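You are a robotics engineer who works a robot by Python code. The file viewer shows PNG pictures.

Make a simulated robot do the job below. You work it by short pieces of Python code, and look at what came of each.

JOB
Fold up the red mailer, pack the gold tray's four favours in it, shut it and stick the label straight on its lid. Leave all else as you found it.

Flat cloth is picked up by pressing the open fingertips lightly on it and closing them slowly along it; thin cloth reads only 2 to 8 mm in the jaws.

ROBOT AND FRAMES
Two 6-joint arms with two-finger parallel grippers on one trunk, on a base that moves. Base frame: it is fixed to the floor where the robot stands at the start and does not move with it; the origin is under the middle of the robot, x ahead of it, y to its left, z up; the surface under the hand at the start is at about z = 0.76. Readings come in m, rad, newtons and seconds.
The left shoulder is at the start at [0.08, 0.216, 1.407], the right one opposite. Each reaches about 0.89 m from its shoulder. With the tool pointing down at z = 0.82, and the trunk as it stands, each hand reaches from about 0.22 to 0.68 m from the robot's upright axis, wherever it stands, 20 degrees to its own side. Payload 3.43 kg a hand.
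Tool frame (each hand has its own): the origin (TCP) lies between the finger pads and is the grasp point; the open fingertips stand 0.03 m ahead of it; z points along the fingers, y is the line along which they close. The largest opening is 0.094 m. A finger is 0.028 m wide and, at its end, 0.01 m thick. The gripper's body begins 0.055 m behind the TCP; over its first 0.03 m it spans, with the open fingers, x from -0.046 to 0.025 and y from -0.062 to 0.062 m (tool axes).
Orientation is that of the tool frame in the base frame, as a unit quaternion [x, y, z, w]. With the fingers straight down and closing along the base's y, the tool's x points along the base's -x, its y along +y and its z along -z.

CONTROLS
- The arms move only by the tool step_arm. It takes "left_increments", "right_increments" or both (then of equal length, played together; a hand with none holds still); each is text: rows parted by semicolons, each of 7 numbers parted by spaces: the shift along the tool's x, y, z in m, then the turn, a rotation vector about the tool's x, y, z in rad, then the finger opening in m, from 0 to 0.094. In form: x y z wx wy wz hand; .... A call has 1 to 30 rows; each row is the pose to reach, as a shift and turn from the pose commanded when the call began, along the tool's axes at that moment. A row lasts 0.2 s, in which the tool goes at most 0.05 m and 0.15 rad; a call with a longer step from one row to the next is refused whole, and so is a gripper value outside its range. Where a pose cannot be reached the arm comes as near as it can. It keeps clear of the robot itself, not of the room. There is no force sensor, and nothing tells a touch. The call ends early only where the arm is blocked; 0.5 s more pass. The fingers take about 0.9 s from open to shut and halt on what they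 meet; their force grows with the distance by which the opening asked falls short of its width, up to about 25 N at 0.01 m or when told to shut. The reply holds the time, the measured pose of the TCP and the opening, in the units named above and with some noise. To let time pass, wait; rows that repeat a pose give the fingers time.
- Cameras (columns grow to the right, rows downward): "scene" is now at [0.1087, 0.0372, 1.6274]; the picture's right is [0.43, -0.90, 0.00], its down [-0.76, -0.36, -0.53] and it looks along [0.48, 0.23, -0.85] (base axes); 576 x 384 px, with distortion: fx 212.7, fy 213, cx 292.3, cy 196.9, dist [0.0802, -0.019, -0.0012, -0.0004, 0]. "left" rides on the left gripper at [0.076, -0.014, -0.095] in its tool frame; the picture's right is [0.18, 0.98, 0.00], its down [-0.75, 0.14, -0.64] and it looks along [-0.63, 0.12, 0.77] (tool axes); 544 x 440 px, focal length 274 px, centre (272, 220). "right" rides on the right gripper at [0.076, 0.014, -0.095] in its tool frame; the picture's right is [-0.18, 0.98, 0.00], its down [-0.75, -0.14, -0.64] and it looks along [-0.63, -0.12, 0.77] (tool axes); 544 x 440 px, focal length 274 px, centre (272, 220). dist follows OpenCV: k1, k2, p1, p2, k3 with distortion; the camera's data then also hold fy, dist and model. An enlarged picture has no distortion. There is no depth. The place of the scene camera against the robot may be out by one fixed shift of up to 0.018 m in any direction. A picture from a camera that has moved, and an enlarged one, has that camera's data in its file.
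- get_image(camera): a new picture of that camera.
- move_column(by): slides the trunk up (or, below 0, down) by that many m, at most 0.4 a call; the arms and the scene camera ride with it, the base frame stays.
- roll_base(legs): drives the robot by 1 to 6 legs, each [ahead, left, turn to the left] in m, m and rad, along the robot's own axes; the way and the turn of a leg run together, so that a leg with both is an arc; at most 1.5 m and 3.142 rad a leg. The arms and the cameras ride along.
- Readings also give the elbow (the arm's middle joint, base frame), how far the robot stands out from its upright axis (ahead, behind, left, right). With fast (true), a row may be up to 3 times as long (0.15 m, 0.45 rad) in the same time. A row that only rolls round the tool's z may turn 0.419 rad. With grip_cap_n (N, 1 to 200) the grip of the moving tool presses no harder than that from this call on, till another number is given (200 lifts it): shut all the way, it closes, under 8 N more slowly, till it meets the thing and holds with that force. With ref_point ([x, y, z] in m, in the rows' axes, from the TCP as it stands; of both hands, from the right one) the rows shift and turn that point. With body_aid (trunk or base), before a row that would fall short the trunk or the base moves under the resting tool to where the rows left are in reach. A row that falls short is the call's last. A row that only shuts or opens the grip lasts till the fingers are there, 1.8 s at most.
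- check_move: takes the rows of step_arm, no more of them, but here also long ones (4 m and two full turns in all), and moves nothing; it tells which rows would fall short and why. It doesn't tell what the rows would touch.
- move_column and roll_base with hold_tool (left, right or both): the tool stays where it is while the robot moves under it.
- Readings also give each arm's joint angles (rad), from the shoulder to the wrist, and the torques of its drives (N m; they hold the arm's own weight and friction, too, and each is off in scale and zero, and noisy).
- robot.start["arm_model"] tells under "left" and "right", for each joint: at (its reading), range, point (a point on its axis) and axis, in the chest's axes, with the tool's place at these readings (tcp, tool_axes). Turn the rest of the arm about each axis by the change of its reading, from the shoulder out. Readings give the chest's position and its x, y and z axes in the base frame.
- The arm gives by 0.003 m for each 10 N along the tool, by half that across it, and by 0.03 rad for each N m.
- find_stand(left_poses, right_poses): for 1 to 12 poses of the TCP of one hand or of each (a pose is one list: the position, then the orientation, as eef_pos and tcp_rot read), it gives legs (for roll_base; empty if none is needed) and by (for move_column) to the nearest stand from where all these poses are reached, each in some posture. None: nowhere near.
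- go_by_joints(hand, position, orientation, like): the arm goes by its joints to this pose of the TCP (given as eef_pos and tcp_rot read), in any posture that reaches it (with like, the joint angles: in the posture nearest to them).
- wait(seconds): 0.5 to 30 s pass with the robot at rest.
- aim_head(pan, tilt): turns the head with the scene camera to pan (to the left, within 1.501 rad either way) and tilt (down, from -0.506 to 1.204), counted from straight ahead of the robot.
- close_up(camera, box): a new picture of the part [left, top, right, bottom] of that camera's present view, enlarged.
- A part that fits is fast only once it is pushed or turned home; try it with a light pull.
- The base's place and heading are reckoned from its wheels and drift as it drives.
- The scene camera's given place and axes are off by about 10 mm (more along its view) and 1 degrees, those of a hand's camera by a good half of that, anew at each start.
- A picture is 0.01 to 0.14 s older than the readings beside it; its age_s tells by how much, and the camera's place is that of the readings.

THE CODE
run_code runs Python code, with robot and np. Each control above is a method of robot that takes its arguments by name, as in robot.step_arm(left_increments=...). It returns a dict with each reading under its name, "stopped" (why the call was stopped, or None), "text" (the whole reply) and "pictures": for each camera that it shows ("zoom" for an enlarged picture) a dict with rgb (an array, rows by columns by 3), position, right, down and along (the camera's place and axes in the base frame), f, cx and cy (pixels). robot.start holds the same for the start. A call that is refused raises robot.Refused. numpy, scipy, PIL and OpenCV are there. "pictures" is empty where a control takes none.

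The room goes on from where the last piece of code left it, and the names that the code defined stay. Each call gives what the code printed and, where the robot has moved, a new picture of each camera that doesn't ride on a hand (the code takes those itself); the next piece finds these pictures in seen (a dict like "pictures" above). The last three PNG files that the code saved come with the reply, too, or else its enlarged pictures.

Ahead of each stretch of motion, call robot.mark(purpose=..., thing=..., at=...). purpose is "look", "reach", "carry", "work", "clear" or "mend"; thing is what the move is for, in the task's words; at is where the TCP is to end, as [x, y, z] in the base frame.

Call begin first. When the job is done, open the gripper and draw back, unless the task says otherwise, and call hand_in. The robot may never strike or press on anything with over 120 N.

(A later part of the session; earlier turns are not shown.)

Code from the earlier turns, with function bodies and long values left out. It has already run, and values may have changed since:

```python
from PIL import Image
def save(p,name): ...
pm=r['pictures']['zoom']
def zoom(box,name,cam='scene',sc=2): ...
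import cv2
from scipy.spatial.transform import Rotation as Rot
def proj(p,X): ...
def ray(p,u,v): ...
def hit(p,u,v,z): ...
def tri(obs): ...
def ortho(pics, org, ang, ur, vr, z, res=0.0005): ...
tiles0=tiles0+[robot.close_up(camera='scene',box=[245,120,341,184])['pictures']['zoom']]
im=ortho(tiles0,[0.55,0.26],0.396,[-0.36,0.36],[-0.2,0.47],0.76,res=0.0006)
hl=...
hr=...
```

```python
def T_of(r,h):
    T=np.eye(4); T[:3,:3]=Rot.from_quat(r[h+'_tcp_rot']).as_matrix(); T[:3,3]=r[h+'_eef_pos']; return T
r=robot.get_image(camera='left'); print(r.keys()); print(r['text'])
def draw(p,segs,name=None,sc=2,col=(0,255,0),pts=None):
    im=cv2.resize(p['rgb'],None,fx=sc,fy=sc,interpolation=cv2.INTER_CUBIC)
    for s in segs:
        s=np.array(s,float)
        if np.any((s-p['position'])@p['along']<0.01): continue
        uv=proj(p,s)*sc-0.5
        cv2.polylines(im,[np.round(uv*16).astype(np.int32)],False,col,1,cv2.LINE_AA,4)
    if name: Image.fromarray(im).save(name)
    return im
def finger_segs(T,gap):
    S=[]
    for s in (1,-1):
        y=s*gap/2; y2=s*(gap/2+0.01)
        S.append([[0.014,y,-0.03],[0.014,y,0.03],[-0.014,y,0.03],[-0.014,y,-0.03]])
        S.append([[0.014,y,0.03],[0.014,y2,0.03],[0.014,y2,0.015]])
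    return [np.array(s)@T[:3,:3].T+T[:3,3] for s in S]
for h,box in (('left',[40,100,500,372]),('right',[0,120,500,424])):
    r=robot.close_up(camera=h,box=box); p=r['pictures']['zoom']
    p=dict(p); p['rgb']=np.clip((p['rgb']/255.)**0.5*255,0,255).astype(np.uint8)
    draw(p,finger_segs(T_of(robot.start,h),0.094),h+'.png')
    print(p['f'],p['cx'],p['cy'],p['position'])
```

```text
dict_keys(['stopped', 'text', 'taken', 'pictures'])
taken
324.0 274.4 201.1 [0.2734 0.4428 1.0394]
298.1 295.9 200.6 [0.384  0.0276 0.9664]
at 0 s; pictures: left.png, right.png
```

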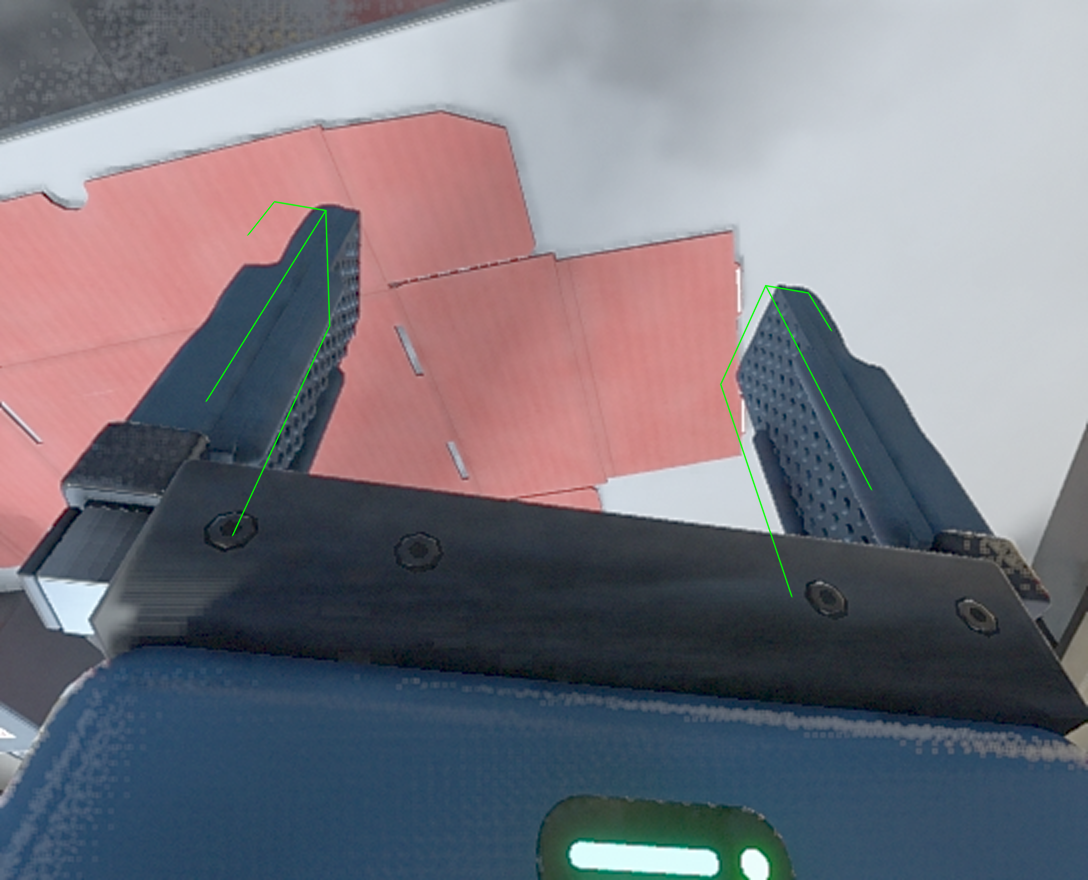

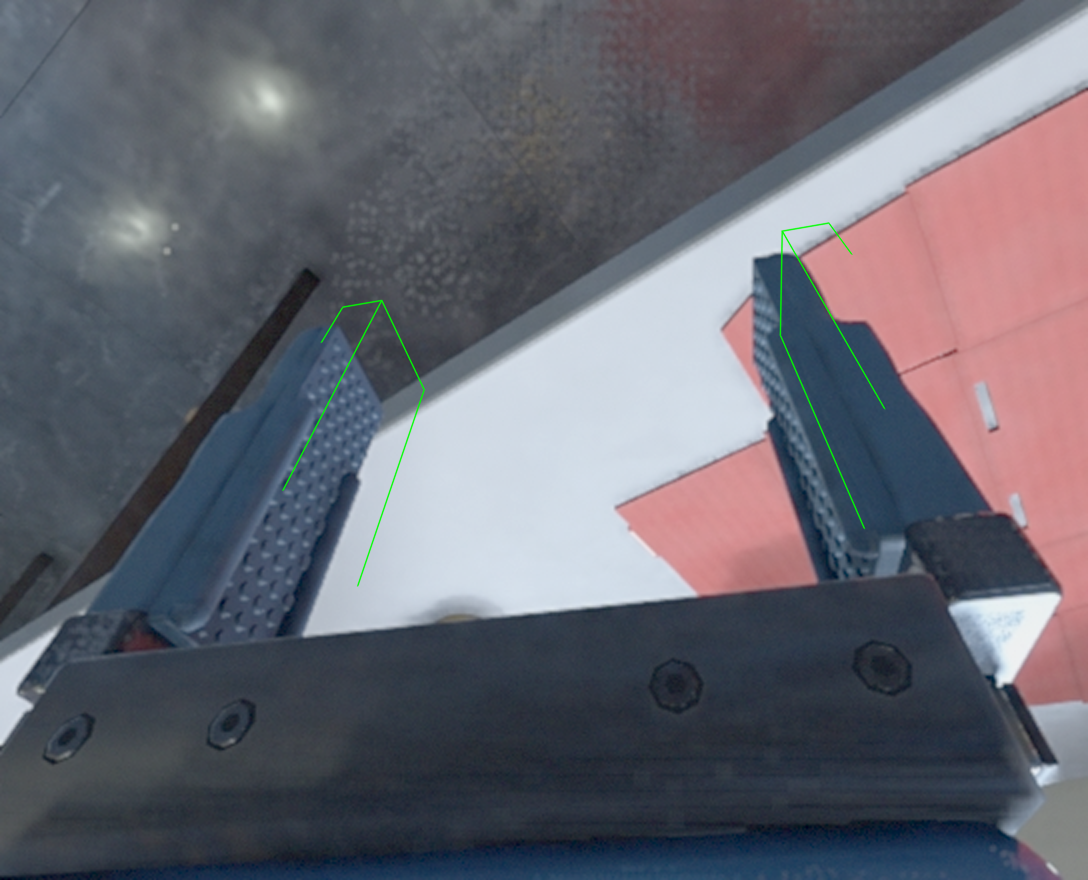

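```python
def gam(p,g=0.5):
    q=dict(p); q['rgb']=np.clip((p['rgb']/255.)**g*255,0,255).astype(np.uint8); return q
def cu(cam,box): return robot.close_up(camera=cam,box=[float(b) for b in box])['pictures']['zoom']
ZL1=cu('left',[110,125,230,222]); ZL2=cu('left',[330,160,450,257])
ZR1=cu('right',[80,175,200,272]); ZR2=cu('right',[320,140,440,237])
m=np.vstack([np.hstack([gam(ZL1)['rgb'],gam(ZL2)['rgb']]),np.hstack([gam(ZR1)['rgb'],gam(ZR2)['rgb']])])
Image.fromarray(m).save('a.png')
PL=cu('left',[0,0,544,440]); PR=cu('right',[0,0,544,440])
print(PL['f'],PL['cx'],PL['cy'])
ZL3=cu('left',[60,210,260,372]); ZL4=cu('left',[330,240,530,402])
ZR3=cu('right',[0,278,200,440]); ZR4=cu('right',[290,270,490,432])
m=np.vstack([np.hstack([gam(ZL3,.4)['rgb'],gam(ZL4,.4)['rgb']]),np.hstack([gam(ZR3,.4)['rgb'],gam(ZR4,.4)['rgb']])])
Image.fromarray(m).save('b.png')
```

```text
273.9 272.0 220.0
at 0 s; pictures: a.png, b.png
```

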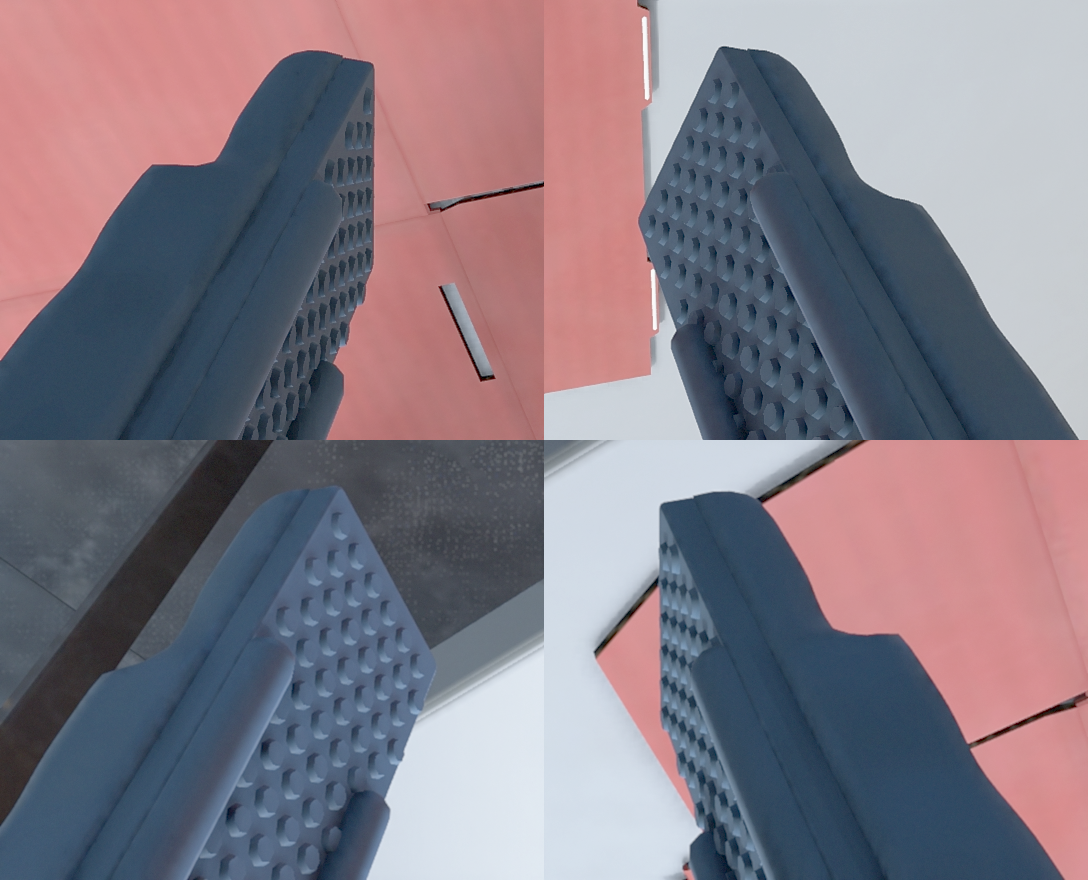

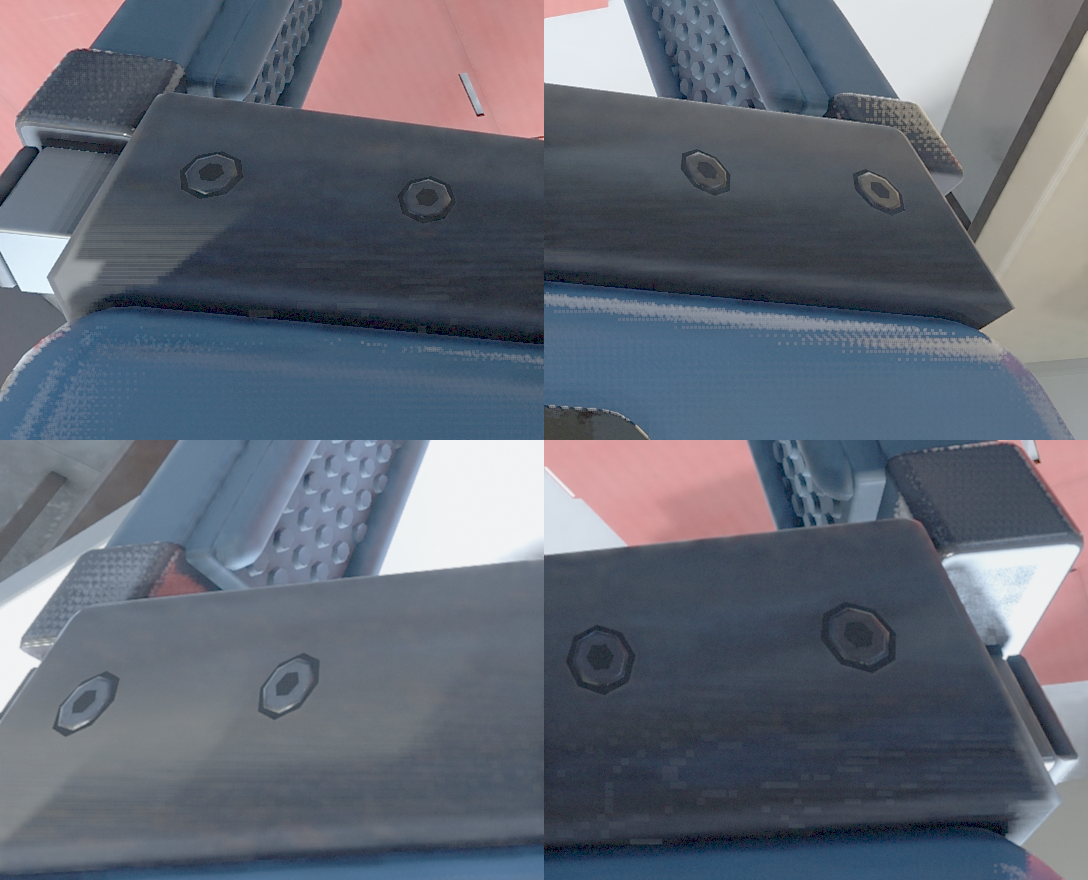

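```python
from scipy.optimize import least_squares
from scipy import ndimage as ndi
def Tcam(p):
    T=np.eye(4); R=np.stack([p['right'],p['down'],p['along']],1); U,_,Vt=np.linalg.svd(R); T[:3,:3]=U@Vt; T[:3,3]=p['position']; return T
def se3(v):
    T=np.eye(4); T[:3,:3]=Rot.from_rotvec(v[3:6]).as_matrix(); T[:3,3]=v[:3]; return T
def withT(p,T):
    q=dict(p); q['position']=T[:3,3].copy(); q['right']=T[:3,0].copy(); q['down']=T[:3,1].copy(); q['along']=T[:3,2].copy(); return q
def ap(T,X): return np.asarray(X,float)@T[:3,:3].T+T[:3,3]
TC={'left':np.linalg.inv(T_of(robot.start,'left'))@Tcam(PL),'right':np.linalg.inv(T_of(robot.start,'right'))@Tcam(PR)}
print(np.round(TC['left'],4));print(np.round(TC['right'],4))
# finger observations: (cam,pic,name,sy,u,v)
FO=[('left',ZL1,'tp',-1,374,63),('left',ZL1,'tm',-1,373,270),('left',ZL2,'tp',1,178,46),('left',ZL2,'tm',1,94,220),
('right',ZR1,'tp',-1,340,45),('right',ZR1,'tm',-1,437,228),('right',ZR2,'tp',1,116,63),('right',ZR2,'tm',1,116,248),
('left',ZL3,'so',-1,211,174),('left',ZL3,'si',-1,426,199),('left',ZL3,'pf',-1,162,92),('left',ZL3,'pb',-1,48,277),
('left',ZL4,'si',1,162,171),('left',ZL4,'so',1,335,191),('left',ZL4,'pf',1,357,128),('left',ZL4,'pb',1,470,307),
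('right',ZR3,'so',-1,86,263),('right',ZR3,'si',-1,289,245),('right',ZR3,'pf',-1,79,166),
('right',ZR4,'si',1,57,219),('right',ZR4,'so',1,314,196),('right',ZR4,'pf',1,378,79),('right',ZR4,'pb',1,516,362)]
g0=np.array([0.013,0.047,0.03, 0.02,0.017,0.034,-0.062, 0.02,0.041,-0.055, 0.02,0.041,-0.07])
gs=np.array([0.002,0.0015,0.0007, 0.01,0.01,0.01,0.01, 0.01,0.01,0.01, 0.01,0.01,0.01])
def fpt(g,n,s):
    return {'tp':[g[0],s*g[1],g[2]],'tm':[-g[0],s*g[1],g[2]],'si':[g[3],s*g[4],g[6]],'so':[g[3],s*g[5],g[6]],'pf':[g[7],s*g[8],g[9]],'pb':[g[10],s*g[11],g[12]]}[n]
def fres(dl,dr,g,TC=TC):
    out=[]
    for h,p,n,s,u,v in FO:
        q=withT(p,TC[h]@se3(dl if h=='left' else dr))
        sg=1.0 if n in('si','so') else (2.0 if n[0]=='t' else 3.0)
        out+=list((proj(q,fpt(g,n,s))-[u,v])/sg)
    return np.array(out)
hp=np.array([.004,.004,.005,.008,.008,.008])
sol=least_squares(lambda x:np.r_[fres(x[:6],x[6:12],x[12:]),x[:6]/hp,x[6:12]/hp,(x[12:]-g0)/gs],np.r_[np.zeros(12),g0],loss='soft_l1')
np.set_printoptions(precision=4,suppress=True,linewidth=160)
print(sol.x[:6],sol.x[6:12],sol.x[12:]); print(np.round(fres(sol.x[:6],sol.x[6:12],sol.x[12:]),1))
print(np.sqrt(np.diag(np.linalg.inv(sol.jac.T@sol.jac))))
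```

```text
[[ 0.1848 -0.7545 -0.6298  0.0753]
 [ 0.9828  0.139   0.1218 -0.0134]
 [-0.0043 -0.6414  0.7672 -0.095 ]
 [ 0.      0.      0.      1.    ]]
[[-0.1855 -0.7513 -0.6334  0.077 ]
 [ 0.9826 -0.1428 -0.1184  0.0159]
 [-0.0015 -0.6444  0.7647 -0.0948]
 [ 0.      0.      0.      1.    ]]
[-0.0045  0.0023 -0.0048  0.0023 -0.0035 -0.0034] [ 0.0071 -0.0067  0.0071 -0.0013  0.0089 -0.0033] [ 0.0133  0.0465  0.03    0.0235  0.021   0.0383 -0.0615  0.0229  0.046  -0.053   0.0231  0.0457 -0.0714]
[ 0.   0.6  0.2 -1.  -0.6 -0.5  0.2  0.5 -0.3  0.1 -0.  -1.1 -0.1 -0.3  0.7 12.4  0.1  0.1  0.  -0.2 -1.  -0.1  0.2  0.2 -0.   0.1  0.  -0.  -0.2 -0.1  0.1
  0.2  0.4 -0.1 -0.3  0.3 -0.   0.7 -0.3 -0.4  0.3  0.1 -0.8 -0.3  0.1 -0.2]
[0.0004 0.0011 0.0036 0.0055 0.0024 0.0015 0.0004 0.0009 0.0034 0.0056 0.0027 0.0017 0.0004 0.0011 0.0007 0.0009 0.0005 0.001  0.0023 0.0009 0.0012 0.0021
 0.001  0.0012 0.0025]
at 0 s; pictures: none, as the robot has not moved
```

```python
FO=[f for f in FO if not (f[1] is ZR2 and f[2]=='tm')]
dl0,dr0,g1=sol.x[:6].copy(),sol.x[6:12].copy(),sol.x[12:].copy()
DIM=dict(a=.0822,b=.129,h=.0818,bw=.127,e0=.0036,le=.0788,e1=.0798,lc=.0536,e2=.076,e3=.063,ho=.0834,ao=.0834,ws=.006,ai=.0792,ai2=.0775,hi=.080,
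         ld=.1596,lw=.1182,tk=.075,tw=.113,df=.072,d0=.0024,d1=.069,d2=.128,d3=.152,sy0=.1205,sy1=.126,sx0=.0264,sx1=.0606)
ANG=['F','B','EFL','EFR','EBL','EBR','OL','OR','SL','SR','IL','IR','LID','TK','DL','DR']
def Rx(a): return se3(np.array([0,0,0,a,0,0.]))
def Ry(a): return se3(np.array([0,0,0,0,a,0.]))
def Rz(a): return se3(np.array([0,0,0,0,0,a*1.]))
def Tr(x,y,z): return se3(np.array([x,y,z,0,0,0.]))
def hinge(x,y,yaw,ang,zo=0.):   # child's x runs outward from the hinge; positive angle lifts it
    return Tr(x,y,zo)@Rz(yaw)@Ry(-ang)@Tr(0,0,-zo)
def frames(D,A,zo=0.):
    g=lambda k:A.get(k,0.); F={'base':np.eye(4)}
    F['F']=hinge(-D['a'],0,np.pi,g('F'),zo); F['B']=hinge(D['a'],0,0,g('B'),zo)
    F['EFL']=F['F']@hinge(0,-D['bw'],-np.pi/2,g('EFL'),zo); F['EFR']=F['F']@hinge(0,D['bw'],np.pi/2,g('EFR'),zo)
    F['EBL']=F['B']@hinge(0,D['bw'],np.pi/2,g('EBL'),zo); F['EBR']=F['B']@hinge(0,-D['bw'],-np.pi/2,g('EBR'),zo)
    for s,n in((1,'L'),(-1,'R')):
        F['O'+n]=hinge(0,s*D['b'],s*np.pi/2,g('O'+n),zo); F['S'+n]=F['O'+n]@hinge(D['ho'],0,0,g('S'+n),zo); F['I'+n]=F['S'+n]@hinge(D['ws'],0,0,g('I'+n),zo)
    F['LID']=F['B']@hinge(D['h'],0,0,g('LID'),zo); F['TK']=F['LID']@hinge(D['ld'],0,0,g('TK'),zo)
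    F['DL']=F['LID']@hinge(0,D['lw'],np.pi/2,g('DL'),zo); F['DR']=F['LID']@hinge(0,-D['lw'],-np.pi/2,g('DR'),zo)
    return F
def polys(D):
    P={}
    P['base']=[(-D['a'],-D['b']),(D['a'],-D['b']),(D['a'],D['b']),(-D['a'],D['b'])]
    P['F']=[(0,-D['bw']),(D['h'],-D['bw']),(D['h'],D['bw']),(0,D['bw'])]; P['B']=P['F']
    ear=[(0,D['e0']),(D['le']-.003,D['e0']),(D['le'],D['e0']+.003),(D['le'],D['e3']),(D['lc'],D['e2']),(0,D['e1'])]
    m=lambda Q:[(x,-y) for x,y in Q]
    P['EFL']=ear; P['EBR']=ear; P['EFR']=m(ear); P['EBL']=m(ear)
    for n in 'LR':
        P['O'+n]=[(0,-D['ao']),(D['ho'],-D['ao']),(D['ho'],D['ao']),(0,D['ao'])]
        P['S'+n]=[(0,-D['ai']),(D['ws'],-D['ai']),(D['ws'],D['ai']),(0,D['ai'])]
        P['I'+n]=[(0,-D['ai']),(D['hi'],-D['ai2']),(D['hi'],D['ai2']),(0,D['ai'])]
    P['LID']=[(0,-D['lw']),(D['ld'],-D['lw']),(D['ld'],D['lw']),(0,D['lw'])]
    P['TK']=[(0,-D['tw']),(D['tk']-.02,-D['tw']),(D['tk']-.006,-D['tw']+.006),(D['tk'],-D['tw']+.02),(D['tk'],D['tw']-.02),(D['tk']-.006,D['tw']-.006),(D['tk']-.02,D['tw']),(0,D['tw'])]
    du=[(0,D['d0']),(.018,D['d0']+.005),(.036,D['d0']+.019),(.054,D['d0']+.04),(D['df'],D['d1']),(D['df'],D['d2']),(0,D['d3'])]
    P['DR']=du; P['DL']=m(du)
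    return P
def edges(D):
    # (panel,p0,p1,inside point)
    E=[]; P=polys(D)
    def add(n,p0,p1,c=None): E.append((n,np.array(p0),np.array(p1),np.mean(P[n],0) if c is None else np.array(c)))
    add('F',(D['h'],-D['bw']),(D['h'],-.012)); add('F',(D['h'],.012),(D['h'],D['bw']))
    for n in('EFL','EFR','EBL','EBR'):
        for i in(2,3,4): add(n,P[n][i],P[n][i+1])
        add(n,P[n][0],P[n][1])
    for n in 'LR':
        add('O'+n,P['O'+n][0],P['O'+n][1]); add('O'+n,P['O'+n][2],P['O'+n][3])
        add('I'+n,P['I'+n][0],P['I'+n][1]); add('I'+n,P['I'+n][2],P['I'+n][3])
        add('I'+n,(D['hi'],-.024),(D['hi'],.024)); add('I'+n,(D['hi'],.062),(D['hi'],D['ai2'])); add('I'+n,(D['hi'],-.062),(D['hi'],-D['ai2']))
        add('D'+n,P['D'+n][4],P['D'+n][5]); add('D'+n,P['D'+n][5],P['D'+n][6])
    for i in(0,3,6): add('TK',P['TK'][i],P['TK'][i+1])
    for s in(1,-1):
        for t in(1,-1):
            add('base',(t*D['sx0'],s*D['sy0']),(t*D['sx1'],s*D['sy0']),(t*.04,0)); add('base',(t*D['sx0'],s*D['sy1']),(t*D['sx1'],s*D['sy1']),(t*.04,s*.2))
            add('base',(t*D['sx0'],s*D['sy0']),(t*D['sx0'],s*D['sy1']),(0,s*.123)); add('base',(t*D['sx1'],s*D['sy0']),(t*D['sx1'],s*D['sy1']),(t*.1,s*.123))
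    return E
def poseT(b): return Tr(b[0],b[1],b[2])@Rz(b[3])
def p3(q): q=np.asarray(q,float); return np.concatenate([q,np.zeros(q.shape[:-1]+(1,))],-1)
def model_segs(b,D,A,zo=0.):
    F=frames(D,A,zo); T=poseT(b) if len(np.shape(b))==1 else b
    return [ap(T@F[n],p3(Q+Q[:1])) for n,Q in polys(D).items()]
def redness(p):
    if '_red' not in p:
        a=p['rgb'].astype(np.float32); p['_red']=ndi.gaussian_filter(a[...,0]-0.5*(a[...,1]+a[...,2]),0.6)
    return p['_red']
def find_edges(p,q,b,D,A,rng=0.003,step=0.006,only=None):
    # p: raw picture, q: corrected camera; returns (edge index,u,v)
    F=frames(D,A); T=poseT(b); R=redness(p); H,W=R.shape; out=[]
    for k,(n,p0,p1,c) in enumerate(edges(D)):
        if only and n not in only: continue
        L=np.linalg.norm(p1-p0); t=(p1-p0)/L; nr=np.array([t[1],-t[0]]); 
        if nr@(c-p0)>0: nr=-nr
        N=max(1,int(L/step))
        for i in range(N):
            m=p0+t*L*(i+.5)/N
            s=np.linspace(-rng,rng,41); X=ap(T@F[n],p3(m+s[:,None]*nr))
            if np.any((X-q['position'])@q['along']<0.02): continue
            uv=proj(q,X)
            if uv.min()<3 or uv[:,0].max()>W-3 or uv[:,1].max()>H-3: continue
            v=ndi.map_coordinates(R,[uv[:,1]-.5,uv[:,0]-.5],order=1)
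            ref=v[:5].mean()
            if ref<25 or v[:5].std()>0.15*ref: continue
            j=np.where(v<0.55*ref)[0]
            if len(j)==0 or j[0]<6 or j[0]>38: continue
            j=j[0]; f=(v[j-1]-0.55*ref)/(v[j-1]-v[j]); out.append((k,)+tuple(uv[j-1]+f*(uv[j]-uv[j-1])))
    return np.array(out).reshape(-1,3)
def edge_res(q,obs,E3):
    if len(obs)==0: return np.zeros(0)
    k=obs[:,0].astype(int); a=proj(q,E3[k,0]); c=proj(q,E3[k,1]); t=c-a; t/=np.linalg.norm(t,axis=1)[:,None]
    d=obs[:,1:]-a; return d[:,0]*t[:,1]-d[:,1]*t[:,0]
def edges3(b,D,A):
    F=frames(D,A); T=poseT(b); return np.array([ap(T@F[n],p3([p0,p1])) for n,p0,p1,c in edges(D)])
def opx(px,py):
    ang=.396; u=-.36+px*.0006; v=.47-py*.0006
    return np.array([.55+v*np.cos(ang)+u*np.sin(ang),.26+v*np.sin(ang)-u*np.cos(ang),.76])
def mp(px,py): return np.array([(721-py)*.0006,(571-px)*.0006,0])
picks=[('scene',(365,620),(365,620)),('scene',(364,823),(364,823)),('scene',(775,621),(775,621)),('scene',(775,823),(775,823)),('scene',(254,235),(254,235)),('scene',(889,236),(889,236)),('scene',(357,994),(357,994)),('scene',(781,995),(781,995)),('scene',(217,582),(217,582)),('scene',(925,584),(925,584)),
('left',(328,622),(365,620)),('left',(329,818),(364,823)),('left',(725,816),(775,823)),('left',(186,585),(217,582)),('left',(186,856),(216,860)),('left',(324,984),(357,994)),('left',(47,597),(74,593)),('left',(1004,595),(1068,596)),
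('right',(762,599),(775,621)),('right',(762,805),(775,823)),('right',(769,981),(781,995)),('right',(757,156),(769,182)),('right',(1061,831),(1066,850))]
cams={'scene':tiles0[0],'left':PL,'right':PR}
sp=np.array([.012,.012,.016,.014,.014,.014])
def res0(x):
    d={'left':x[:6],'right':x[6:12],'scene':x[12:18]}; b=x[18:22]; sc=x[22]; g=x[23:]; out=[]
    for c,o,m in picks:
        p=cams[c]; q=withT(p,Tcam(p)@se3(d[c])); X=ap(poseT(b),mp(*m)*sc)
        out+=list((proj(q,X)-proj(p,opx(*o)))/p['f']*np.linalg.norm(X-p['position'])/.002)
    return np.r_[out,fres(x[:6],x[6:12],g),x[:6]/hp,x[6:12]/hp,x[12:18]/sp,(g-g0)/gs]
s0=least_squares(res0,np.r_[dl0,dr0,np.zeros(6),.578,.29,.76,.396,1,g1],loss='soft_l1')
print(s0.x[:23]); print(np.round(s0.fun[:46],1))
```

```text
[-0.0045  0.0021 -0.0047  0.0011 -0.0037 -0.0035  0.007  -0.0068  0.0072 -0.0012  0.0094 -0.0039 -0.0076 -0.0031  0.0128  0.0005 -0.0065 -0.0073  0.5766
  0.3053  0.7582  0.4054  0.9917]
[ 0.   0.  -0.   0.  -0.  -0.  -0.  -0.1  0.1  0.1 -0.  -0.  -0.  -0.  -0.1 -0.1  0.   0.1 -0.  -0.1 -0.2  0.1 -0.2 -0.1  0.2  0.   0.2 -0.1 -0.2  0.3 -0.
  0.   0.2  0.1  0.1 -0.2 -0.2  0.  -0.2 -0.   0.1 -0.3  0.2  0.2 -0.3 -0.1]
at 0 s; pictures: none, as the robot has not moved
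```

```python
CAL={'left':s0.x[:6].copy(),'right':s0.x[6:12].copy(),'scene':s0.x[12:18].copy()}
b0=s0.x[18:22].copy(); D={k:v*s0.x[22] for k,v in DIM.items()}; A={k:0.02 for k in ANG}; A.update(B=0.01,LID=0,SL=0,SR=0); g=s0.x[23:].copy()
views=[('scene',p) for p in tiles0[:4]+[tiles0[-1]]]+[('left',p) for p in hl]+[('right',p) for p in hr]
for bx in ([230,85,370,198],[260,160,380,270],[20,90,200,235]): views.append(('left',cu('left',bx)))
for bx in ([270,215,400,320],[330,80,470,200],[430,20,544,120],[440,290,544,380]): views.append(('right',cu('right',bx)))
DK=list(DIM); Dp=dict(D)
def cor(c,p,cal=None): return withT(p,Tcam(p)@se3((cal or CAL)[c]))
for it in range(3):
    obs=[find_edges(p,cor(c,p),b0,D,A,rng=0.004 if it==0 else 0.0025) for c,p in views]
    def unpack(x):
        return {'left':x[:6],'right':x[6:12],'scene':x[12:18]},x[18:22],dict(zip(DK,x[22:22+len(DK)])),dict(zip(ANG,x[22+len(DK):22+len(DK)+len(ANG)])),x[22+len(DK)+len(ANG):]
    def res1(x):
        cal,b,D_,A_,g=unpack(x); E3=edges3(b,D_,A_)
        out=[edge_res(cor(c,p,cal),o,E3)/1.0 for (c,p),o in zip(views,obs)]
        return np.concatenate(out+[fres(x[:6],x[6:12],g),x[:6]/hp,x[6:12]/hp,x[12:18]/sp,(g-g0)/gs,np.array([D_[k]-Dp[k] for k in DK])/.001,np.array([A_[k] for k in ANG])/.05])
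    x0=np.r_[CAL['left'],CAL['right'],CAL['scene'],b0,[D[k] for k in DK],[A[k] for k in ANG],g]
    s1=least_squares(res1,x0,loss='cauchy',x_scale='jac',max_nfev=15)
    CAL,b0,D,A,g=unpack(s1.x); n=sum(len(o) for o in obs); print(n,np.median(np.abs(s1.fun[:n])))
sd=np.sqrt(np.diag(np.linalg.inv(s1.jac.T@s1.jac)))
print(CAL,b0,sd[18:22]); print({k:round(v*1000,1) for k,v in D.items()}); print({k:(round(np.degrees(v),1),round(np.degrees(s),1)) for (k,v),s in zip(A.items(),sd[22+len(DK):])}); print(g)
F=frames(D,A)
for n,Q in polys(D).items(): print(n,np.round(ap(F[n],p3(Q))[:,2]*1000,1))
draw(cor('left',PL),model_segs(b0,D,A),'a.png'); draw(cor('scene',pm),model_segs(b0,D,A),'b.png')
```

```text
1043 0.12443294294353713
1225 0.10097594914696018
1223 0.10426922939200267
{'left': array([-0.0049,  0.0022, -0.0073, -0.0001, -0.001 , -0.0048]), 'right': array([ 0.0072, -0.007 ,  0.0048, -0.0036,  0.0095, -0.0044]), 'scene': array([-0.0074,  0.001 ,  0.0104,  0.0051, -0.0079, -0.01  ])} [0.5749 0.3068 0.7605 0.4049] [0.0016 0.0002 0.0024 0.0008]
{'a': np.float64(81.7), 'b': np.float64(127.8), 'h': np.float64(81.1), 'bw': np.float64(125.0), 'e0': np.float64(3.2), 'le': np.float64(77.7), 'e1': np.float64(79.2), 'lc': np.float64(53.0), 'e2': np.float64(75.3), 'e3': np.float64(63.1), 'ho': np.float64(82.6), 'ao': np.float64(83.3), 'ws': np.float64(6.1), 'ai': np.float64(78.9), 'ai2': np.float64(75.9), 'hi': np.float64(79.2), 'ld': np.float64(158.7), 'lw': np.float64(117.4), 'tk': np.float64(74.7), 'tw': np.float64(112.5), 'df': np.float64(71.5), 'd0': np.float64(2.4), 'd1': np.float64(68.4), 'd2': np.float64(127.2), 'd3': np.float64(153.8), 'sy0': np.float64(119.6), 'sy1': np.float64(124.6), 'sx0': np.float64(26.2), 'sx1': np.float64(60.3)}
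{'F': (np.float64(0.0), np.float64(0.3)), 'B': (np.float64(-0.2), np.float64(0.3)), 'EFL': (np.float64(-0.1), np.float64(0.3)), 'EFR': (np.float64(0.1), np.float64(0.3)), 'EBL': (np.float64(0.0), np.float64(0.2)), 'EBR': (np.float64(-0.1), np.float64(0.4)), 'OL': (np.float64(0.1), np.float64(0.2)), 'OR': (np.float64(-0.1), np.float64(0.2)), 'SL': (np.float64(-4.0), np.float64(2.6)), 'SR': (np.float64(-0.8), np.float64(2.2)), 'IL': (np.float64(4.0), np.float64(2.7)), 'IR': (np.float64(1.1), np.float64(2.1)), 'LID': (np.float64(-0.0), np.float64(0.5)), 'TK': (np.float64(1.6), np.float64(1.1)), 'DL': (np.float64(0.9), np.float64(0.8)), 'DR': (np.float64(0.9), np.float64(0.7))}
[ 0.0137  0.0473  0.03    0.0239  0.0215  0.0392 -0.0627  0.0232  0.0471 -0.0539  0.0235  0.0467 -0.0728]
base [0. 0. 0. 0.]
F [0. 0. 0. 0.]
B [ 0.  -0.2 -0.2  0. ]
EFL [ 0.  -0.1 -0.1 -0.1 -0.1  0. ]
EBR [-0.  -0.2 -0.2 -0.4 -0.3 -0.2]
EFR [0.  0.1 0.1 0.1 0.1 0. ]
EBL [-0.   0.   0.  -0.2 -0.2 -0.2]
OL [0.  0.1 0.1 0. ]
SL [ 0.1 -0.3 -0.3  0.1]
IL [-0.3 -0.2 -0.2 -0.3]
OR [ 0.  -0.1 -0.1  0. ]
SR [-0.1 -0.2 -0.2 -0.1]
IR [-0.2  0.1  0.1 -0.2]
LID [-0.2 -0.8 -0.8 -0.2]
TK [-0.8  0.5  0.8  1.   1.   0.8  0.5 -0.8]
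DR [-0.2  0.   0.3  0.5  0.7  0.5 -0.8]
DL [-0.2  0.   0.3  0.5  0.7  0.5 -0.8]
at 0 s; pictures: a.png, b.png
```

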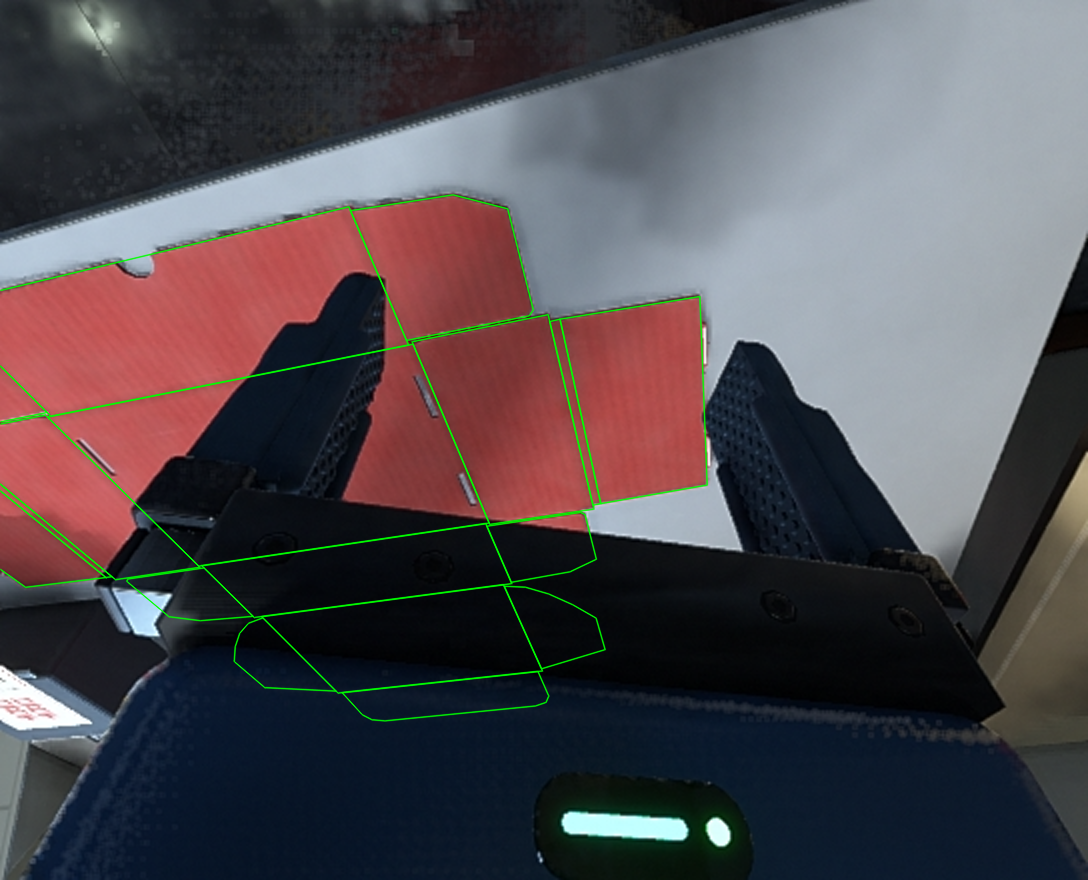

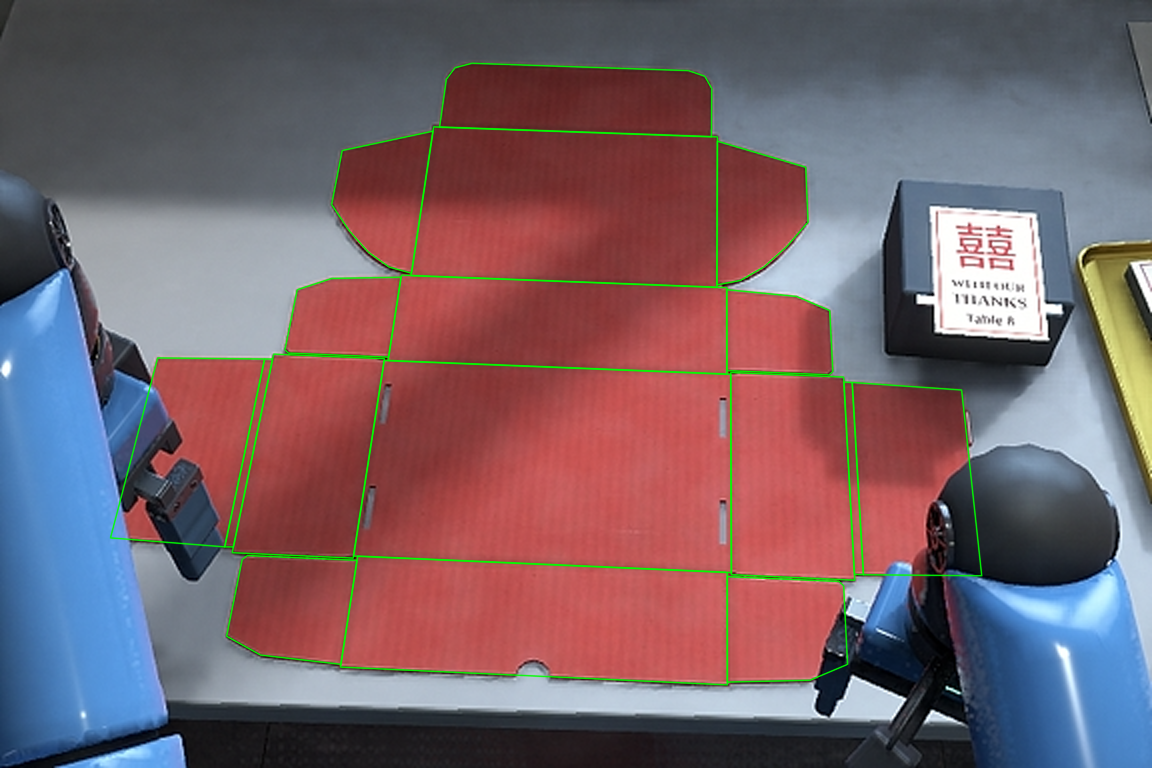

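```python
AM=robot.start['arm_model']
JI=[0,1,3,4,5,6]
def fk(h,q,full=False):
    m=AM[h]; T=np.eye(4); pts=[]
    for j in range(7):
        pts.append(ap(T,m['point'][j]))
        if j==2: continue
        a=np.array(m['axis'][j]); a/=np.linalg.norm(a); p=np.array(m['point'][j])
        R=Rot.from_rotvec(a*(q[j]-m['at'][j])).as_matrix(); M=np.eye(4); M[:3,:3]=R; M[:3,3]=p-R@p; T=T@M
    E=np.eye(4); U,_,Vt=np.linalg.svd(np.array(m['tool_axes']).T); E[:3,:3]=U@Vt; E[:3,3]=m['tcp']
    return (T@E,np.array(pts)) if full else T@E
def perr(Ta,Tb): return np.r_[Tb[:3,3]-Ta[:3,3],Rot.from_matrix(Tb[:3,:3]@Ta[:3,:3].T).as_rotvec()]
def jac(h,q):
    m=AM[h]; T=np.eye(4); ax=[];ps=[]
    for j in JI:
        a=np.array(m['axis'][j]); a/=np.linalg.norm(a); p=np.array(m['point'][j])
        ax.append(T[:3,:3]@a); ps.append(ap(T,p))
        th=q[j]-m['at'][j]; K=np.array([[0,-a[2],a[1]],[a[2],0,-a[0]],[-a[1],a[0],0]]); R=np.eye(3)+np.sin(th)*K+(1-np.cos(th))*K@K
        M=np.eye(4); M[:3,:3]=R; M[:3,3]=p-R@p; T=T@M
    E=T@E0[h]; ax=np.array(ax); ps=np.array(ps)
    return E,np.vstack([np.cross(ax,E[:3,3]-ps).T,ax.T])
E0={h:fk(h,AM[h]['at']) for h in AM}
def ik(h,T,q0,it=60):
    q=np.array(q0,float); rg=np.array(AM[h]['range'])
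    for i in range(it):
        E,J=jac(h,q); e=perr(E,T)
        if np.abs(e).max()<1e-5: break
        W=np.array([1,1,1,.3,.3,.3]); Jw=J*W[:,None]; dq=np.linalg.solve(Jw.T@Jw+1e-5*np.eye(6),Jw.T@(e*W))
        dq*=min(1,.3/max(np.abs(dq).max(),1e-9)); q[JI]+=dq; q=np.clip(q,rg[:,0],rg[:,1])
    e=perr(jac(h,q)[0],T); mg=np.minimum(q-rg[:,0],rg[:,1]-q)[JI]
    return q,max(np.linalg.norm(e[:3]),.1*np.linalg.norm(e[3:])),mg
TB=poseT(b0); iTB=np.linalg.inv(TB)
S0=cor('scene',robot.start['pictures']['scene'])
for nm,(u,v,z) in dict(basefront=(285,303,.25),basefront2=(285,303,.4),tabFL=(168,233,.76),tabFR=(513,245,.76),tabBL=(205,124,.76)).items(): print(nm,hit(S0,u,v,z),ap(iTB,hit(S0,u,v,z)))
def axes_segs(T):
    S=[]
    for z,x0,x1,y in((-.055,-.046,.025,.062),(-.085,-.046,.025,.062),(-.135,-.04,.04,.04),(-.205,-.05,.05,.05)):
        S.append([[x0,-y,z],[x1,-y,z],[x1,y,z],[x0,y,z],[x0,-y,z]])
    return [ap(T,s) for s in S]
p=cu('scene',[300,180,420,260]); draw(cor('scene',gam(p,.7)),axes_segs(T_of(robot.start,'right'))+finger_segs(T_of(robot.start,'right'),.094),'a.png')
p=cu('scene',[150,145,270,225]); draw(cor('scene',gam(p,.7)),axes_segs(T_of(robot.start,'left'))+finger_segs(T_of(robot.start,'left'),.094),'b.png')
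ZD=zoom([322,148,385,190],'c.png')
```

```text
basefront [0.2279 0.152  0.25  ] [-0.38   -0.0056 -0.5105]
basefront2 [0.2149 0.1403 0.4   ] [-0.3965 -0.0112 -0.3605]
tabFL [0.2074 0.6787 0.76  ] [-0.1913  0.4866 -0.0005]
tabFR [ 0.78   -0.5994  0.76  ] [-0.1686 -0.9138 -0.0005]
tabBL [0.8329 0.9792 0.76  ] [ 0.502   0.5164 -0.0005]
at 0 s; pictures: a.png, b.png, c.png
```

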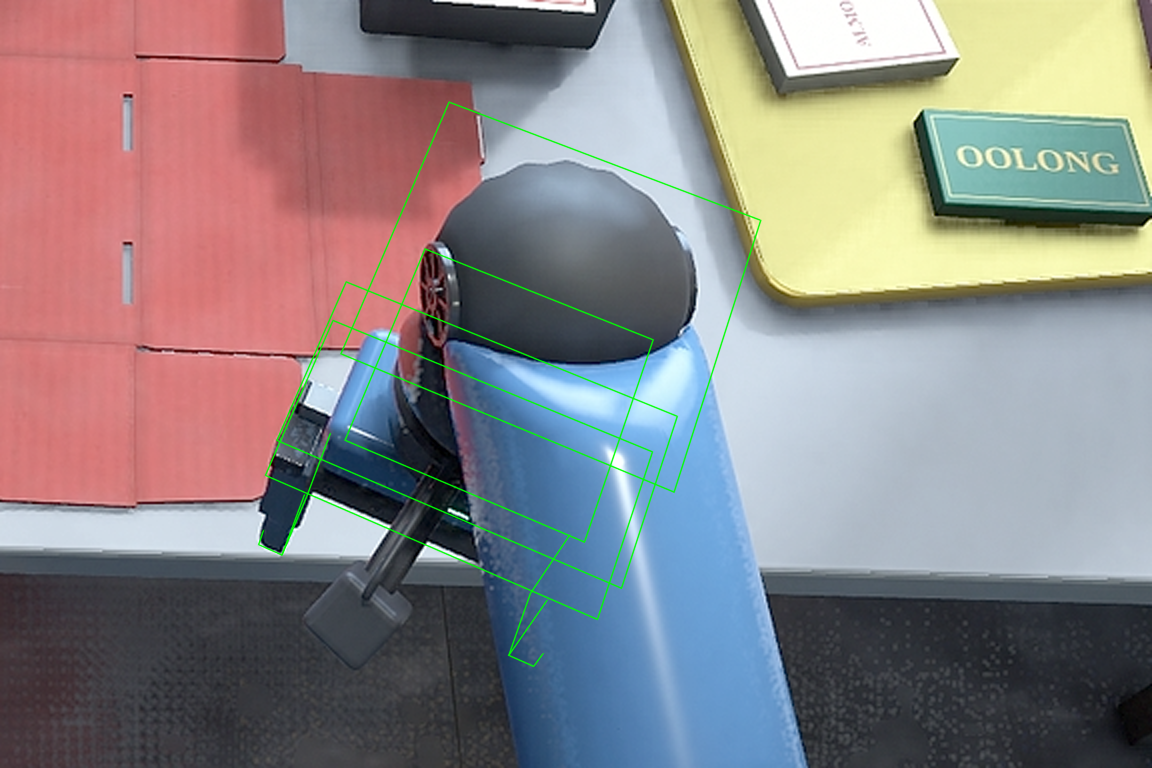

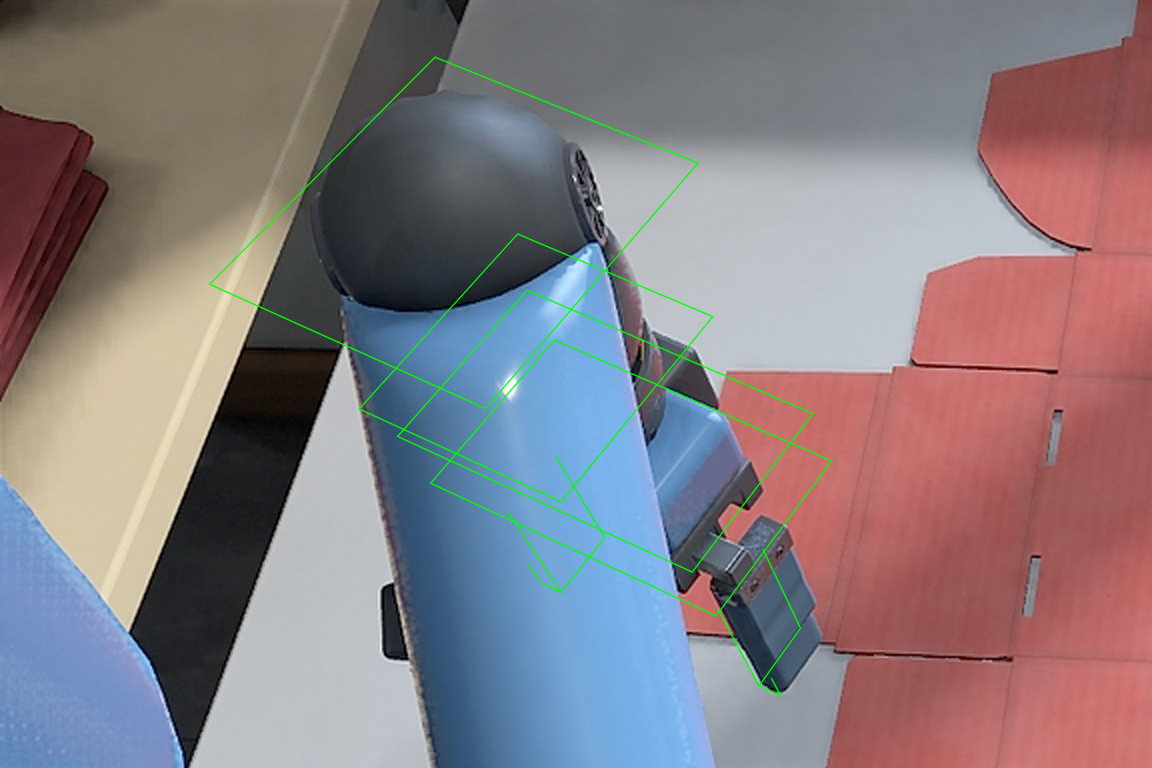

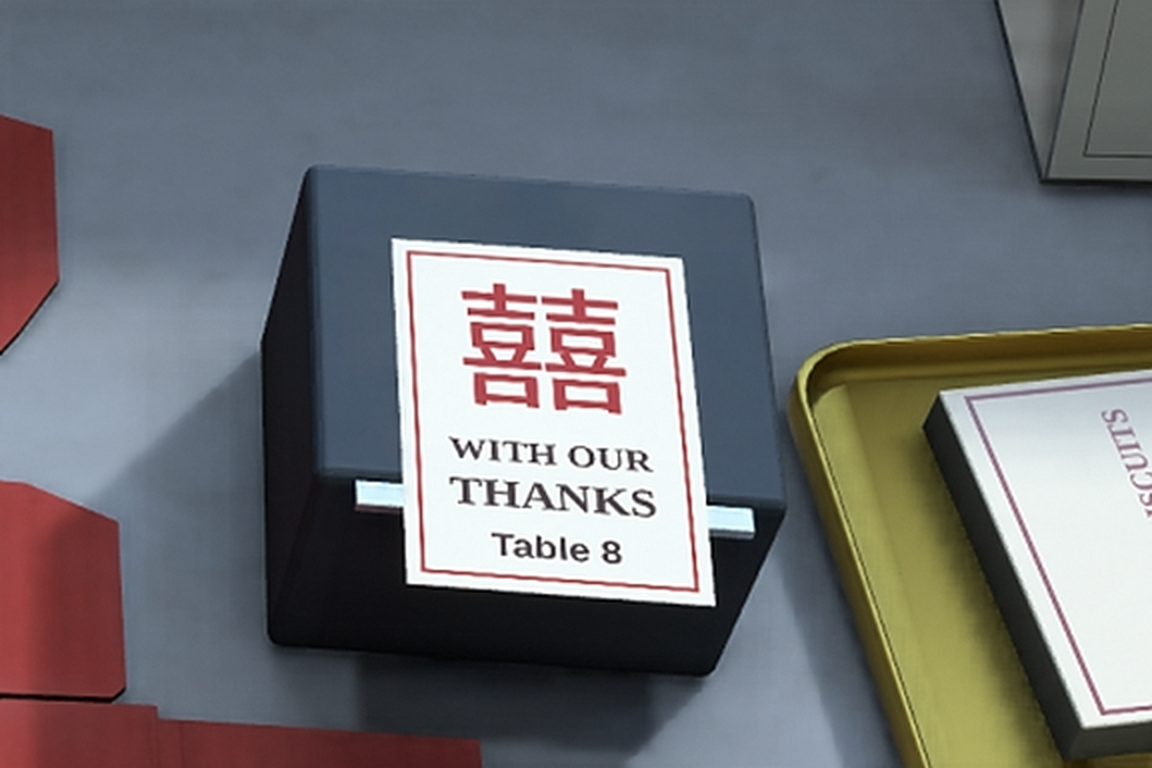

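```python
ZT=b0[2]-.002
def vheight(q,top,bot,z0):
    B=hit(q,*bot,z0); d=ray(q,*top); o=q['position']; t=((B[:2]-o[:2])@d[:2])/(d[:2]@d[:2]); return B,(o+t*d)
q=cor('scene',ZD)
for top,bot in(((314,472),(272,644)),((786,505),(712,675)),((310,166),(262,345))):
    B,Tp=vheight(q,np.array(top)/2,np.array(bot)/2,ZT); print(ap(iTB,B),ap(iTB,Tp))
hz=Tp[2]
for uv in((391,238),(682,258),(716,606),(406,583)): print('label',ap(iTB,hit(q,uv[0]/2,uv[1]/2,hz+.001)))
ZT1=zoom([362,158,425,200],'a.png'); ZT2=zoom([390,170,456,214],'b.png')
Image.fromarray(ortho([cor('scene',t) for t in tiles0],b0[:2],b0[3],[0.2,0.85],[-0.22,0.4],ZT+.02,res=0.0006)).save('c.png')
```

```text
[ 0.1065 -0.2433 -0.002 ] [ 0.1071 -0.2414  0.0715]
[ 0.102  -0.3613 -0.002 ] [ 0.1024 -0.3605  0.0714]
[ 0.2124 -0.2469 -0.002 ] [ 0.2123 -0.2472  0.0719]
label [ 0.1866 -0.2668  0.0729]
label [ 0.1833 -0.3433  0.0729]
label [ 0.0682 -0.3383  0.0729]
label [ 0.0716 -0.2617  0.0729]
at 0 s; pictures: a.png, b.png, c.png
```

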